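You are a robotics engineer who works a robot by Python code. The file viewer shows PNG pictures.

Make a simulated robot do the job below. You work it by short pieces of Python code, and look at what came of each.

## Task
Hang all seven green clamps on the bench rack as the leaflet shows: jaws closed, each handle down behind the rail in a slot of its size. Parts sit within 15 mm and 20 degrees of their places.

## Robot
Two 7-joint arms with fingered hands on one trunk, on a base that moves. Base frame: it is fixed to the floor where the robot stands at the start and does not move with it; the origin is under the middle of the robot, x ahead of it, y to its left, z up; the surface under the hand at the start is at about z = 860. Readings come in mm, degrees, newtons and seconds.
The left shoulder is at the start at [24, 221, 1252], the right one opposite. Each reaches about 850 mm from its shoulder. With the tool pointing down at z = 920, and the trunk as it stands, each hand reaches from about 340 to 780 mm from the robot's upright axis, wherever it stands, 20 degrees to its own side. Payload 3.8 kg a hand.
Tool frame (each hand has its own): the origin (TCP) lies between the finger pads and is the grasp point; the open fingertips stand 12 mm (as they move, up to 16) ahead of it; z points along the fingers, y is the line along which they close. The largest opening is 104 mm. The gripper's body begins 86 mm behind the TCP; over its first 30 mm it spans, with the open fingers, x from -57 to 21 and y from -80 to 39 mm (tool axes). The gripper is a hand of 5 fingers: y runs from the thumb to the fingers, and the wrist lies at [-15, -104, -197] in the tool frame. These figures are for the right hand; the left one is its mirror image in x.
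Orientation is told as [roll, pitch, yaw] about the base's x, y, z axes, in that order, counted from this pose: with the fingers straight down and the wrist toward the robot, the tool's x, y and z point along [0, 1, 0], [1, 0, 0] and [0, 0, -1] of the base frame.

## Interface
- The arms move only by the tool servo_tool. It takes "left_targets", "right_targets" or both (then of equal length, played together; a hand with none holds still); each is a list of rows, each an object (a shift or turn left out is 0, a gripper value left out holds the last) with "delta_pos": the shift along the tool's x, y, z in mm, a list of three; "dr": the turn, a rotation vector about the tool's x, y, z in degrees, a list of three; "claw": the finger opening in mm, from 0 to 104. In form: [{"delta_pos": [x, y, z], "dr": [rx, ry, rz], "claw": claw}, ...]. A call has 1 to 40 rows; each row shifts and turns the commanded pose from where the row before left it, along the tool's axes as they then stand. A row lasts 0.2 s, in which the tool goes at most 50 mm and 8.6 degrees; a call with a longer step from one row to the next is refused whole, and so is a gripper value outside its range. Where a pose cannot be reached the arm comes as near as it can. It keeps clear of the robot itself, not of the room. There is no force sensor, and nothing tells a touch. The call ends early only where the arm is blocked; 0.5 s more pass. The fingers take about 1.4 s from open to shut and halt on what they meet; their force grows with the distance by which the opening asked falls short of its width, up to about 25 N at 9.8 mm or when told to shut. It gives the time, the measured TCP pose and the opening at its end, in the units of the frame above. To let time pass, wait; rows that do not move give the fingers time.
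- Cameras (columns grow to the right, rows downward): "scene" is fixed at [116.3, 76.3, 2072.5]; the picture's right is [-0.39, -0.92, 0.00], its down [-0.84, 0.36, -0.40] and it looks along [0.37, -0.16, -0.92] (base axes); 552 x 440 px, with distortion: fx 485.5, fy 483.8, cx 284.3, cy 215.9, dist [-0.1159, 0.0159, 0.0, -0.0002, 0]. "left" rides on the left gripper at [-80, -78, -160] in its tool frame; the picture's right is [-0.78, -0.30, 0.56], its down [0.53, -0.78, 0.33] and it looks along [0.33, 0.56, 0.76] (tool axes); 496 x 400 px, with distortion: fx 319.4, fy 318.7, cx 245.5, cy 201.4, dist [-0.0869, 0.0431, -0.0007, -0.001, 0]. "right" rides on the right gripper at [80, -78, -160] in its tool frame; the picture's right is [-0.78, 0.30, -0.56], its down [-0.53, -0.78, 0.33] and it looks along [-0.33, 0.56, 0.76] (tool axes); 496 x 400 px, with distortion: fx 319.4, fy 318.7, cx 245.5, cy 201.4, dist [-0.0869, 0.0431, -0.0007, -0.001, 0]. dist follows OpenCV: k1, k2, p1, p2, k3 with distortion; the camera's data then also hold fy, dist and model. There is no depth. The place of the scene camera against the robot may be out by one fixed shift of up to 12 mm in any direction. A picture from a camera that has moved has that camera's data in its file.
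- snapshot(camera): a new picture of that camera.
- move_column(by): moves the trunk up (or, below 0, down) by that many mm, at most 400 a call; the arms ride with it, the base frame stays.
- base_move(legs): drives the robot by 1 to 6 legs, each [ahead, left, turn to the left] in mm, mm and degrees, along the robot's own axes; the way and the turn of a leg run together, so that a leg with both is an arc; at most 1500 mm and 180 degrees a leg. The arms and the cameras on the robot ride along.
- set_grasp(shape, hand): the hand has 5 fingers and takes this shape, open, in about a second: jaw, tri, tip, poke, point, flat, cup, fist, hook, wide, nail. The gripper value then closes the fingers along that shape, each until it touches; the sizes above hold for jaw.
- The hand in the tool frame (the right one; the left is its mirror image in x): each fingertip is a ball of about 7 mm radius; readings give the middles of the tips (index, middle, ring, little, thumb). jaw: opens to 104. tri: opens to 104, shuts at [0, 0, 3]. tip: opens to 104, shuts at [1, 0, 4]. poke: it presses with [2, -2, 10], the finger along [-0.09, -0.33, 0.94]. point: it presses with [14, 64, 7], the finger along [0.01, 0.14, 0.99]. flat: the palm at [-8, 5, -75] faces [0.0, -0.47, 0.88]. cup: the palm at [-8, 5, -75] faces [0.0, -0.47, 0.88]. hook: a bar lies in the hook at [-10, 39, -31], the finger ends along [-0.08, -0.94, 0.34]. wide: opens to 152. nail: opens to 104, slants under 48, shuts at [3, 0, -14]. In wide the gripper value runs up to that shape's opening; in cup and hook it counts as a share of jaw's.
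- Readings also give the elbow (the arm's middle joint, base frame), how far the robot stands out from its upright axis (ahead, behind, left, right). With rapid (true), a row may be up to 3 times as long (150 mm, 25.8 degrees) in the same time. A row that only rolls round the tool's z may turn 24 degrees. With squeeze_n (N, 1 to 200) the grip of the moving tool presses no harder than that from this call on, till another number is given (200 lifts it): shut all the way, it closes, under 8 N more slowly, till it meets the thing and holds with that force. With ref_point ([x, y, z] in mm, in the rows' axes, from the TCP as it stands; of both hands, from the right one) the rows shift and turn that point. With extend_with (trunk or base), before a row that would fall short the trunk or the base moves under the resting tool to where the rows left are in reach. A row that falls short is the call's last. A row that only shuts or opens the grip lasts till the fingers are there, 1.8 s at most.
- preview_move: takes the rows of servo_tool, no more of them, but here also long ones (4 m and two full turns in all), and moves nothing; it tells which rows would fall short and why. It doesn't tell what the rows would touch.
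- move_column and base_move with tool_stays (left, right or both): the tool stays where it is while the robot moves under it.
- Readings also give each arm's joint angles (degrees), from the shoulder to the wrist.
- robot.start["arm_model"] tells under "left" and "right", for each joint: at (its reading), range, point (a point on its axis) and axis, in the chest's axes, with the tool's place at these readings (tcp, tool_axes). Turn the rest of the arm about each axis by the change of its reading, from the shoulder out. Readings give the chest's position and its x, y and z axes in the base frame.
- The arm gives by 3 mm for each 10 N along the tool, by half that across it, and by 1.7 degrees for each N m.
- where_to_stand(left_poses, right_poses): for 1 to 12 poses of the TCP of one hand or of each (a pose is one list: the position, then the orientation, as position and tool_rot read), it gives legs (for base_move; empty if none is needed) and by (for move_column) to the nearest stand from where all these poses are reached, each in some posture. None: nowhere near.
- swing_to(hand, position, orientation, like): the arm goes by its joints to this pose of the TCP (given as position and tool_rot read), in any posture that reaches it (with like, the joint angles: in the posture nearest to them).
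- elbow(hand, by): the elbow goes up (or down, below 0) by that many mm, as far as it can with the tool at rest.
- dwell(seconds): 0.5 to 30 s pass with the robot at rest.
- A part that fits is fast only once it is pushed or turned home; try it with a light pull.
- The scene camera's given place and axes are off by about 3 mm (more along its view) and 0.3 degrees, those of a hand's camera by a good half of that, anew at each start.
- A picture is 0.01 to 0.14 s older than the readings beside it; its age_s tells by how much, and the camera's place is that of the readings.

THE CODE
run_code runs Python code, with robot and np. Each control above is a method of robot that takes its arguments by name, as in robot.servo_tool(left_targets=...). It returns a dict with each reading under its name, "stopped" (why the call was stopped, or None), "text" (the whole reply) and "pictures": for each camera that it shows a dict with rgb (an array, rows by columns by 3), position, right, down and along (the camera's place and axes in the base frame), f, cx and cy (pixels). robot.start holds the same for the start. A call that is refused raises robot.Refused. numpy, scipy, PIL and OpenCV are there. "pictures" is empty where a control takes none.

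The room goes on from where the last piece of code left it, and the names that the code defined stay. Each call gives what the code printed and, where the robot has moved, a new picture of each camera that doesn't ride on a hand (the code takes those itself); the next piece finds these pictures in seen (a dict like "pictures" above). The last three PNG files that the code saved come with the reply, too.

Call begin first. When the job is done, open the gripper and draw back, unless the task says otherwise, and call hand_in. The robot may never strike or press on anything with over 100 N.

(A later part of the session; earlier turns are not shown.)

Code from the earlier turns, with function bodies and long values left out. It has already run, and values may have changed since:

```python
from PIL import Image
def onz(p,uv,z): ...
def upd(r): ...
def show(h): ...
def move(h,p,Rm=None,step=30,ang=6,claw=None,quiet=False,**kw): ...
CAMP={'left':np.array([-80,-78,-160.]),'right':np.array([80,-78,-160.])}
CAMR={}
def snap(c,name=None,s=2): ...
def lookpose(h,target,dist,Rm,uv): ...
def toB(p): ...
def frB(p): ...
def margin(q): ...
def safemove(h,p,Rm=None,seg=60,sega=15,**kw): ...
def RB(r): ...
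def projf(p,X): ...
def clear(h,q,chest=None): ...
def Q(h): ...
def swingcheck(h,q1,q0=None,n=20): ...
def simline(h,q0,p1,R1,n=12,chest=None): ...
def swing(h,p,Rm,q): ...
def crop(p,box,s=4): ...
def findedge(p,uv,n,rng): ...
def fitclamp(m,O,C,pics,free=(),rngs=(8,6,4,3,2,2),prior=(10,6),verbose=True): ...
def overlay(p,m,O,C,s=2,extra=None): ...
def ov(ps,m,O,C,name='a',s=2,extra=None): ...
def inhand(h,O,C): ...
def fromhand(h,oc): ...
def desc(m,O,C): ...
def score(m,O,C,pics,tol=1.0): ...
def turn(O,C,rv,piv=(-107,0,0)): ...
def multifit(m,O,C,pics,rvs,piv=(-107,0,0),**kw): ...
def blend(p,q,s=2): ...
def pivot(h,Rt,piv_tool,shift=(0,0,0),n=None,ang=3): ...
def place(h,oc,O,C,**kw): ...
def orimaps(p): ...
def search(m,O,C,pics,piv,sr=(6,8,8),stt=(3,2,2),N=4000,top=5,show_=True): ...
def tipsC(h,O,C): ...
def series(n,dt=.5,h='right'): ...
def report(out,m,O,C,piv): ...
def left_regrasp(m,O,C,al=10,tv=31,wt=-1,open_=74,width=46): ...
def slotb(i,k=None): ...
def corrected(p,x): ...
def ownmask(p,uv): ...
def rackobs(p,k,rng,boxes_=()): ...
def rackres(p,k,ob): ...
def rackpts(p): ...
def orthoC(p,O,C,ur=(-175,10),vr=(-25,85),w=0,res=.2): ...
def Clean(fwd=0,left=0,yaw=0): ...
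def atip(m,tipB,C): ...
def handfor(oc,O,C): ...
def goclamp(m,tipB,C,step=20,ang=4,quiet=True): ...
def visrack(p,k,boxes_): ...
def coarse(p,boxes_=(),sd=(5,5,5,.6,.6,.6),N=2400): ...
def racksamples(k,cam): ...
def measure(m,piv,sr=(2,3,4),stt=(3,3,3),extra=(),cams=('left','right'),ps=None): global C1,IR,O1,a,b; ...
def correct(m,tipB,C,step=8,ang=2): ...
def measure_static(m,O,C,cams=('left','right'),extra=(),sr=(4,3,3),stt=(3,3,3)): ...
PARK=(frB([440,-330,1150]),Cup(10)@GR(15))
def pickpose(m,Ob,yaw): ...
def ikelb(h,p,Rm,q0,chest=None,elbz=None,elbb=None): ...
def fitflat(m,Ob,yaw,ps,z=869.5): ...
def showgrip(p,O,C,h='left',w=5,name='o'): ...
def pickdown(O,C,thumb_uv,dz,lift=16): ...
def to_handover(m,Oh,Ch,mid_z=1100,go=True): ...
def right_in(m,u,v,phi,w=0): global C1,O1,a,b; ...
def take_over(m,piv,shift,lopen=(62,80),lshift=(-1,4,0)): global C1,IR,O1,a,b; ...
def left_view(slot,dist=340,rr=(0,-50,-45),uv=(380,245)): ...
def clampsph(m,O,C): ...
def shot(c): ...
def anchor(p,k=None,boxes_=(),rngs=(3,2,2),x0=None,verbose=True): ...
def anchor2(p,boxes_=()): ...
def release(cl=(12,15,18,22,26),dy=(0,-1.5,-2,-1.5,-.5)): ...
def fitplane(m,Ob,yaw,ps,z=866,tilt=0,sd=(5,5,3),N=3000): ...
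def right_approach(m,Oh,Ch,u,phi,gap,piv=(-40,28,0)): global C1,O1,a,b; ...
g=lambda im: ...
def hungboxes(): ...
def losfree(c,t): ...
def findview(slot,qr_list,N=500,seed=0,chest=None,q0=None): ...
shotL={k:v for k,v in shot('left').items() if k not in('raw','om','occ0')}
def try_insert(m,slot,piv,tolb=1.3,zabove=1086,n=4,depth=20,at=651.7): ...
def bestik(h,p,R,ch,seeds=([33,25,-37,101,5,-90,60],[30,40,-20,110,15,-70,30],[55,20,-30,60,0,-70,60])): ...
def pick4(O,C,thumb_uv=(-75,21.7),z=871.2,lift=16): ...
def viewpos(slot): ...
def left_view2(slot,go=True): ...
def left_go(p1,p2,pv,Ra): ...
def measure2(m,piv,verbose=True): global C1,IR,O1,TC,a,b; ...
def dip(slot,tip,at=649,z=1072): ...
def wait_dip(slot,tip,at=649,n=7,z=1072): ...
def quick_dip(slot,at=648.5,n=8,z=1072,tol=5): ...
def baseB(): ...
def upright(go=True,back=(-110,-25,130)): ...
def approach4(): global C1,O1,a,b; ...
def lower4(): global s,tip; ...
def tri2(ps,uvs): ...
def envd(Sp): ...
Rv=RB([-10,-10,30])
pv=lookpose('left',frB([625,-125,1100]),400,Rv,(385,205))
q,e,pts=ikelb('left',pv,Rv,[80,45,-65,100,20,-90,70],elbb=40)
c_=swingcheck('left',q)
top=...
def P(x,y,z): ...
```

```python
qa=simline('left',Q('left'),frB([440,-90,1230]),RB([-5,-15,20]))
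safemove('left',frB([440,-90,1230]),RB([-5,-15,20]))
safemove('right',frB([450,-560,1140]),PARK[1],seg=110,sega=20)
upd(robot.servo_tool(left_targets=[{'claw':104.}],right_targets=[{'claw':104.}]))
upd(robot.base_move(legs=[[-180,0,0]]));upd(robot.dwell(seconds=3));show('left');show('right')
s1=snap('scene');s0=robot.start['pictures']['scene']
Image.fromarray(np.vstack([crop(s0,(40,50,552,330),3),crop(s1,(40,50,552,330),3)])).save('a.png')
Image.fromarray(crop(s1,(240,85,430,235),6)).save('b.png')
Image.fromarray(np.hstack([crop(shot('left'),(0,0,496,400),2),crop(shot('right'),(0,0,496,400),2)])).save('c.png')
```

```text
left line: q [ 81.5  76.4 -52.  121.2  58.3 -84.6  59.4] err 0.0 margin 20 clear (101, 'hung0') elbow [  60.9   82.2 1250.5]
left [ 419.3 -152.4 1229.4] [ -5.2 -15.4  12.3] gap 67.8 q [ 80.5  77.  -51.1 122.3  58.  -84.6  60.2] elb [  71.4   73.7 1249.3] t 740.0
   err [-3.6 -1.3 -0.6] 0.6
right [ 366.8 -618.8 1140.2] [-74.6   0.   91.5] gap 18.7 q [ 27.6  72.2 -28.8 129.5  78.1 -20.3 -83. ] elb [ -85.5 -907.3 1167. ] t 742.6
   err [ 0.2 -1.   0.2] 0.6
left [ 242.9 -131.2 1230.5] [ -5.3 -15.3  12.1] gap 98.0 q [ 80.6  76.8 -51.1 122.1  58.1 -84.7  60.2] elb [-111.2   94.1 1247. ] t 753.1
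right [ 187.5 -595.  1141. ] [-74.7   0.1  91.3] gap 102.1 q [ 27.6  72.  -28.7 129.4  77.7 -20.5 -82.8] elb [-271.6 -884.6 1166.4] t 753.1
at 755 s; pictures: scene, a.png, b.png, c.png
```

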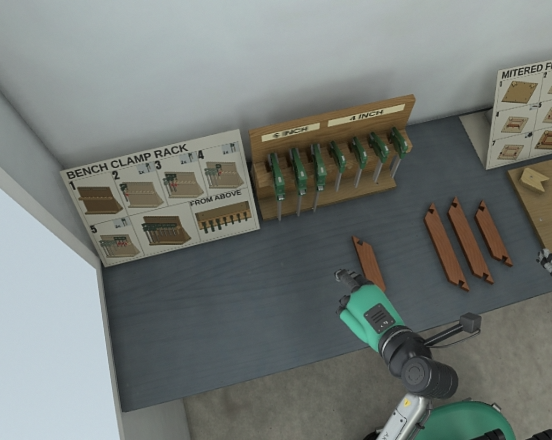

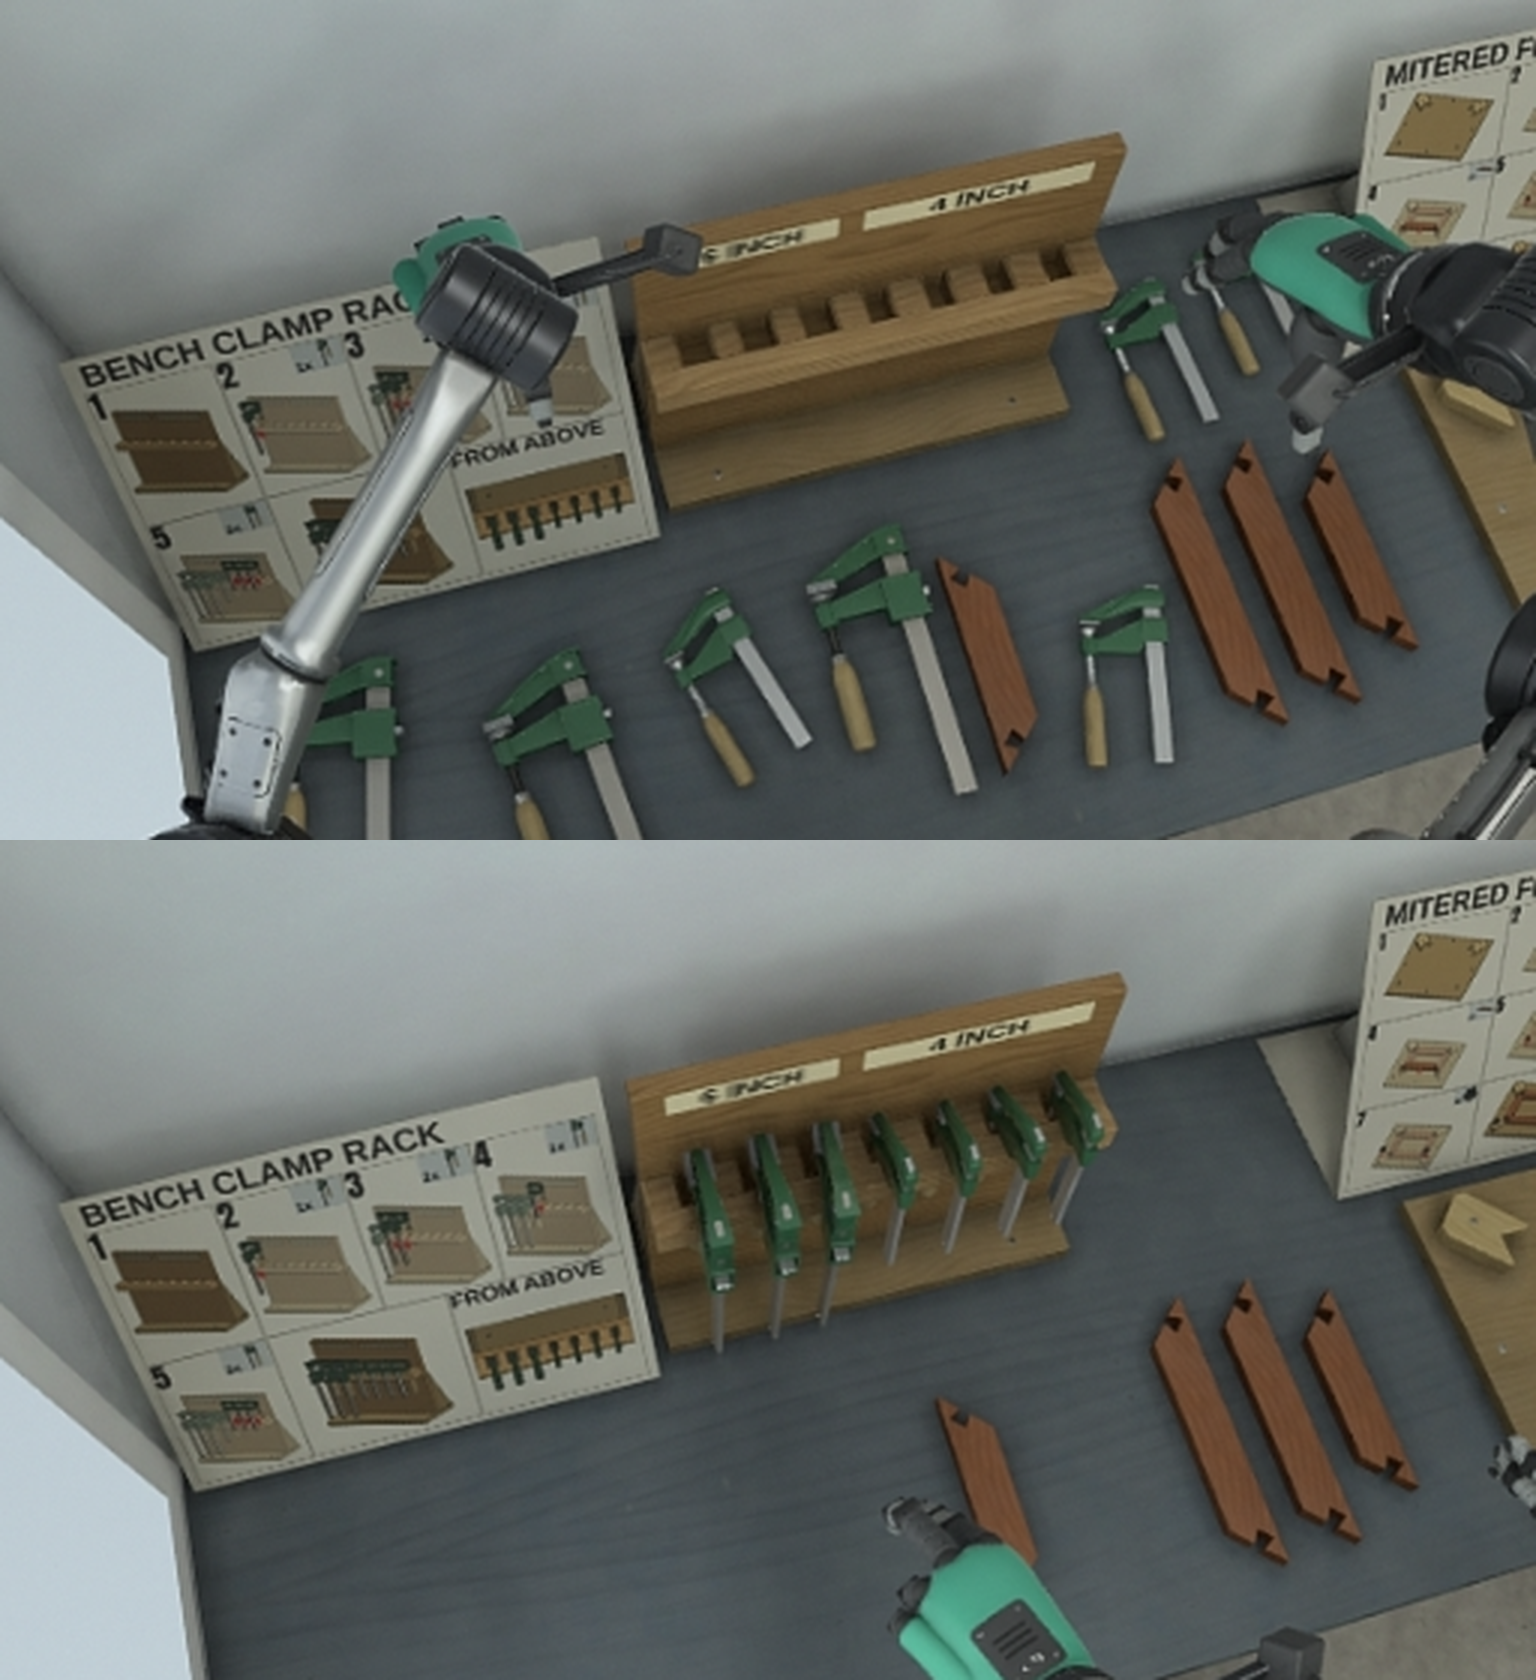

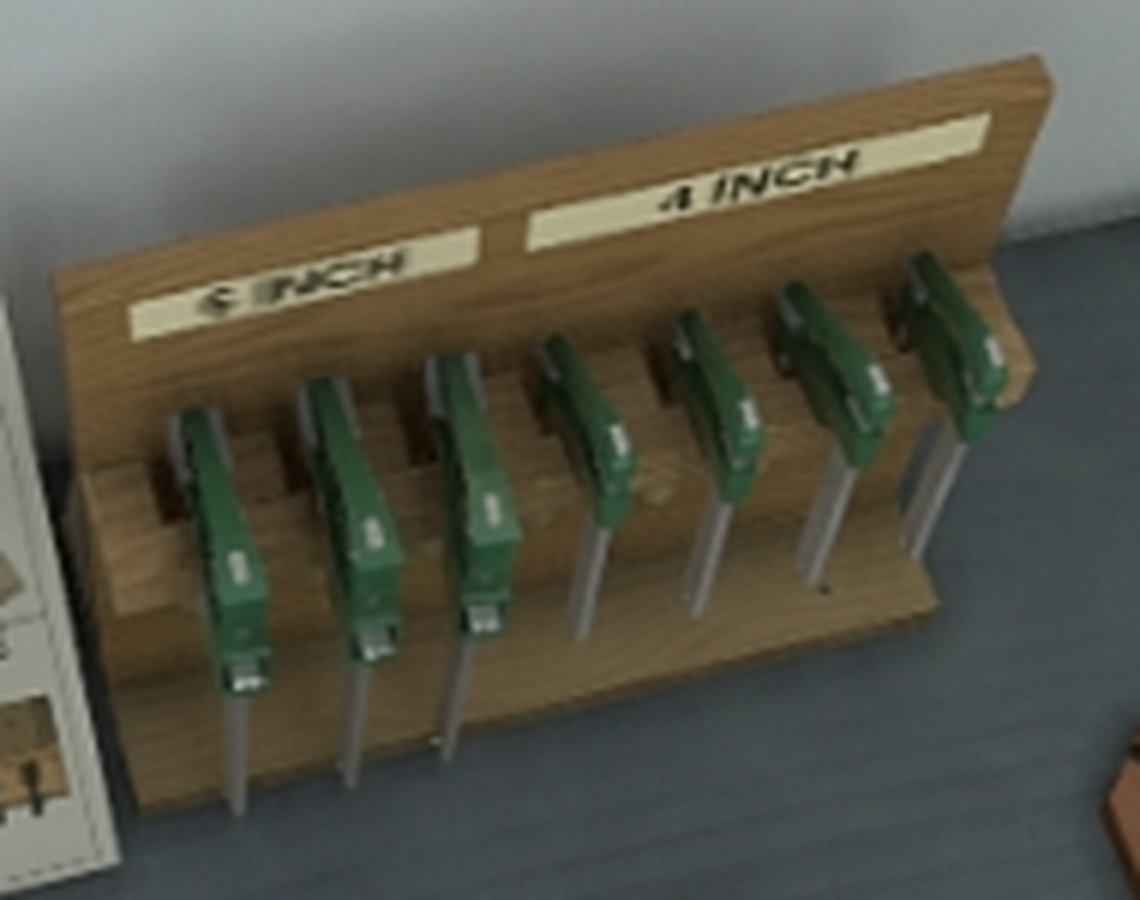

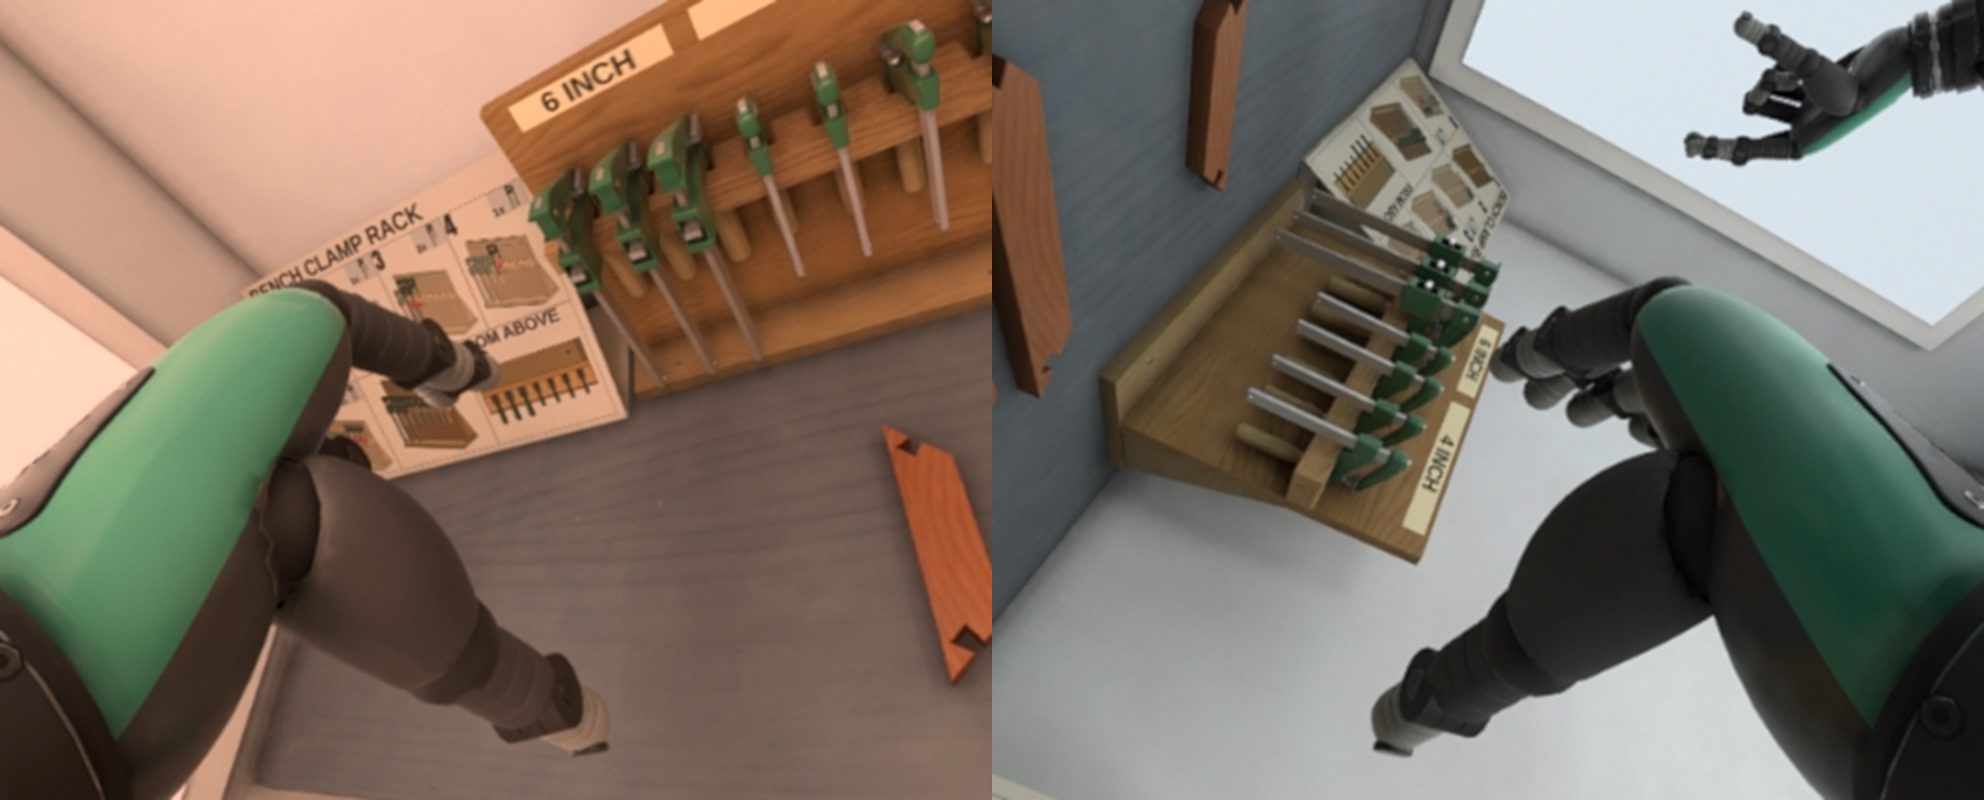

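Request:
hand_in()

```text
Handed in.
```

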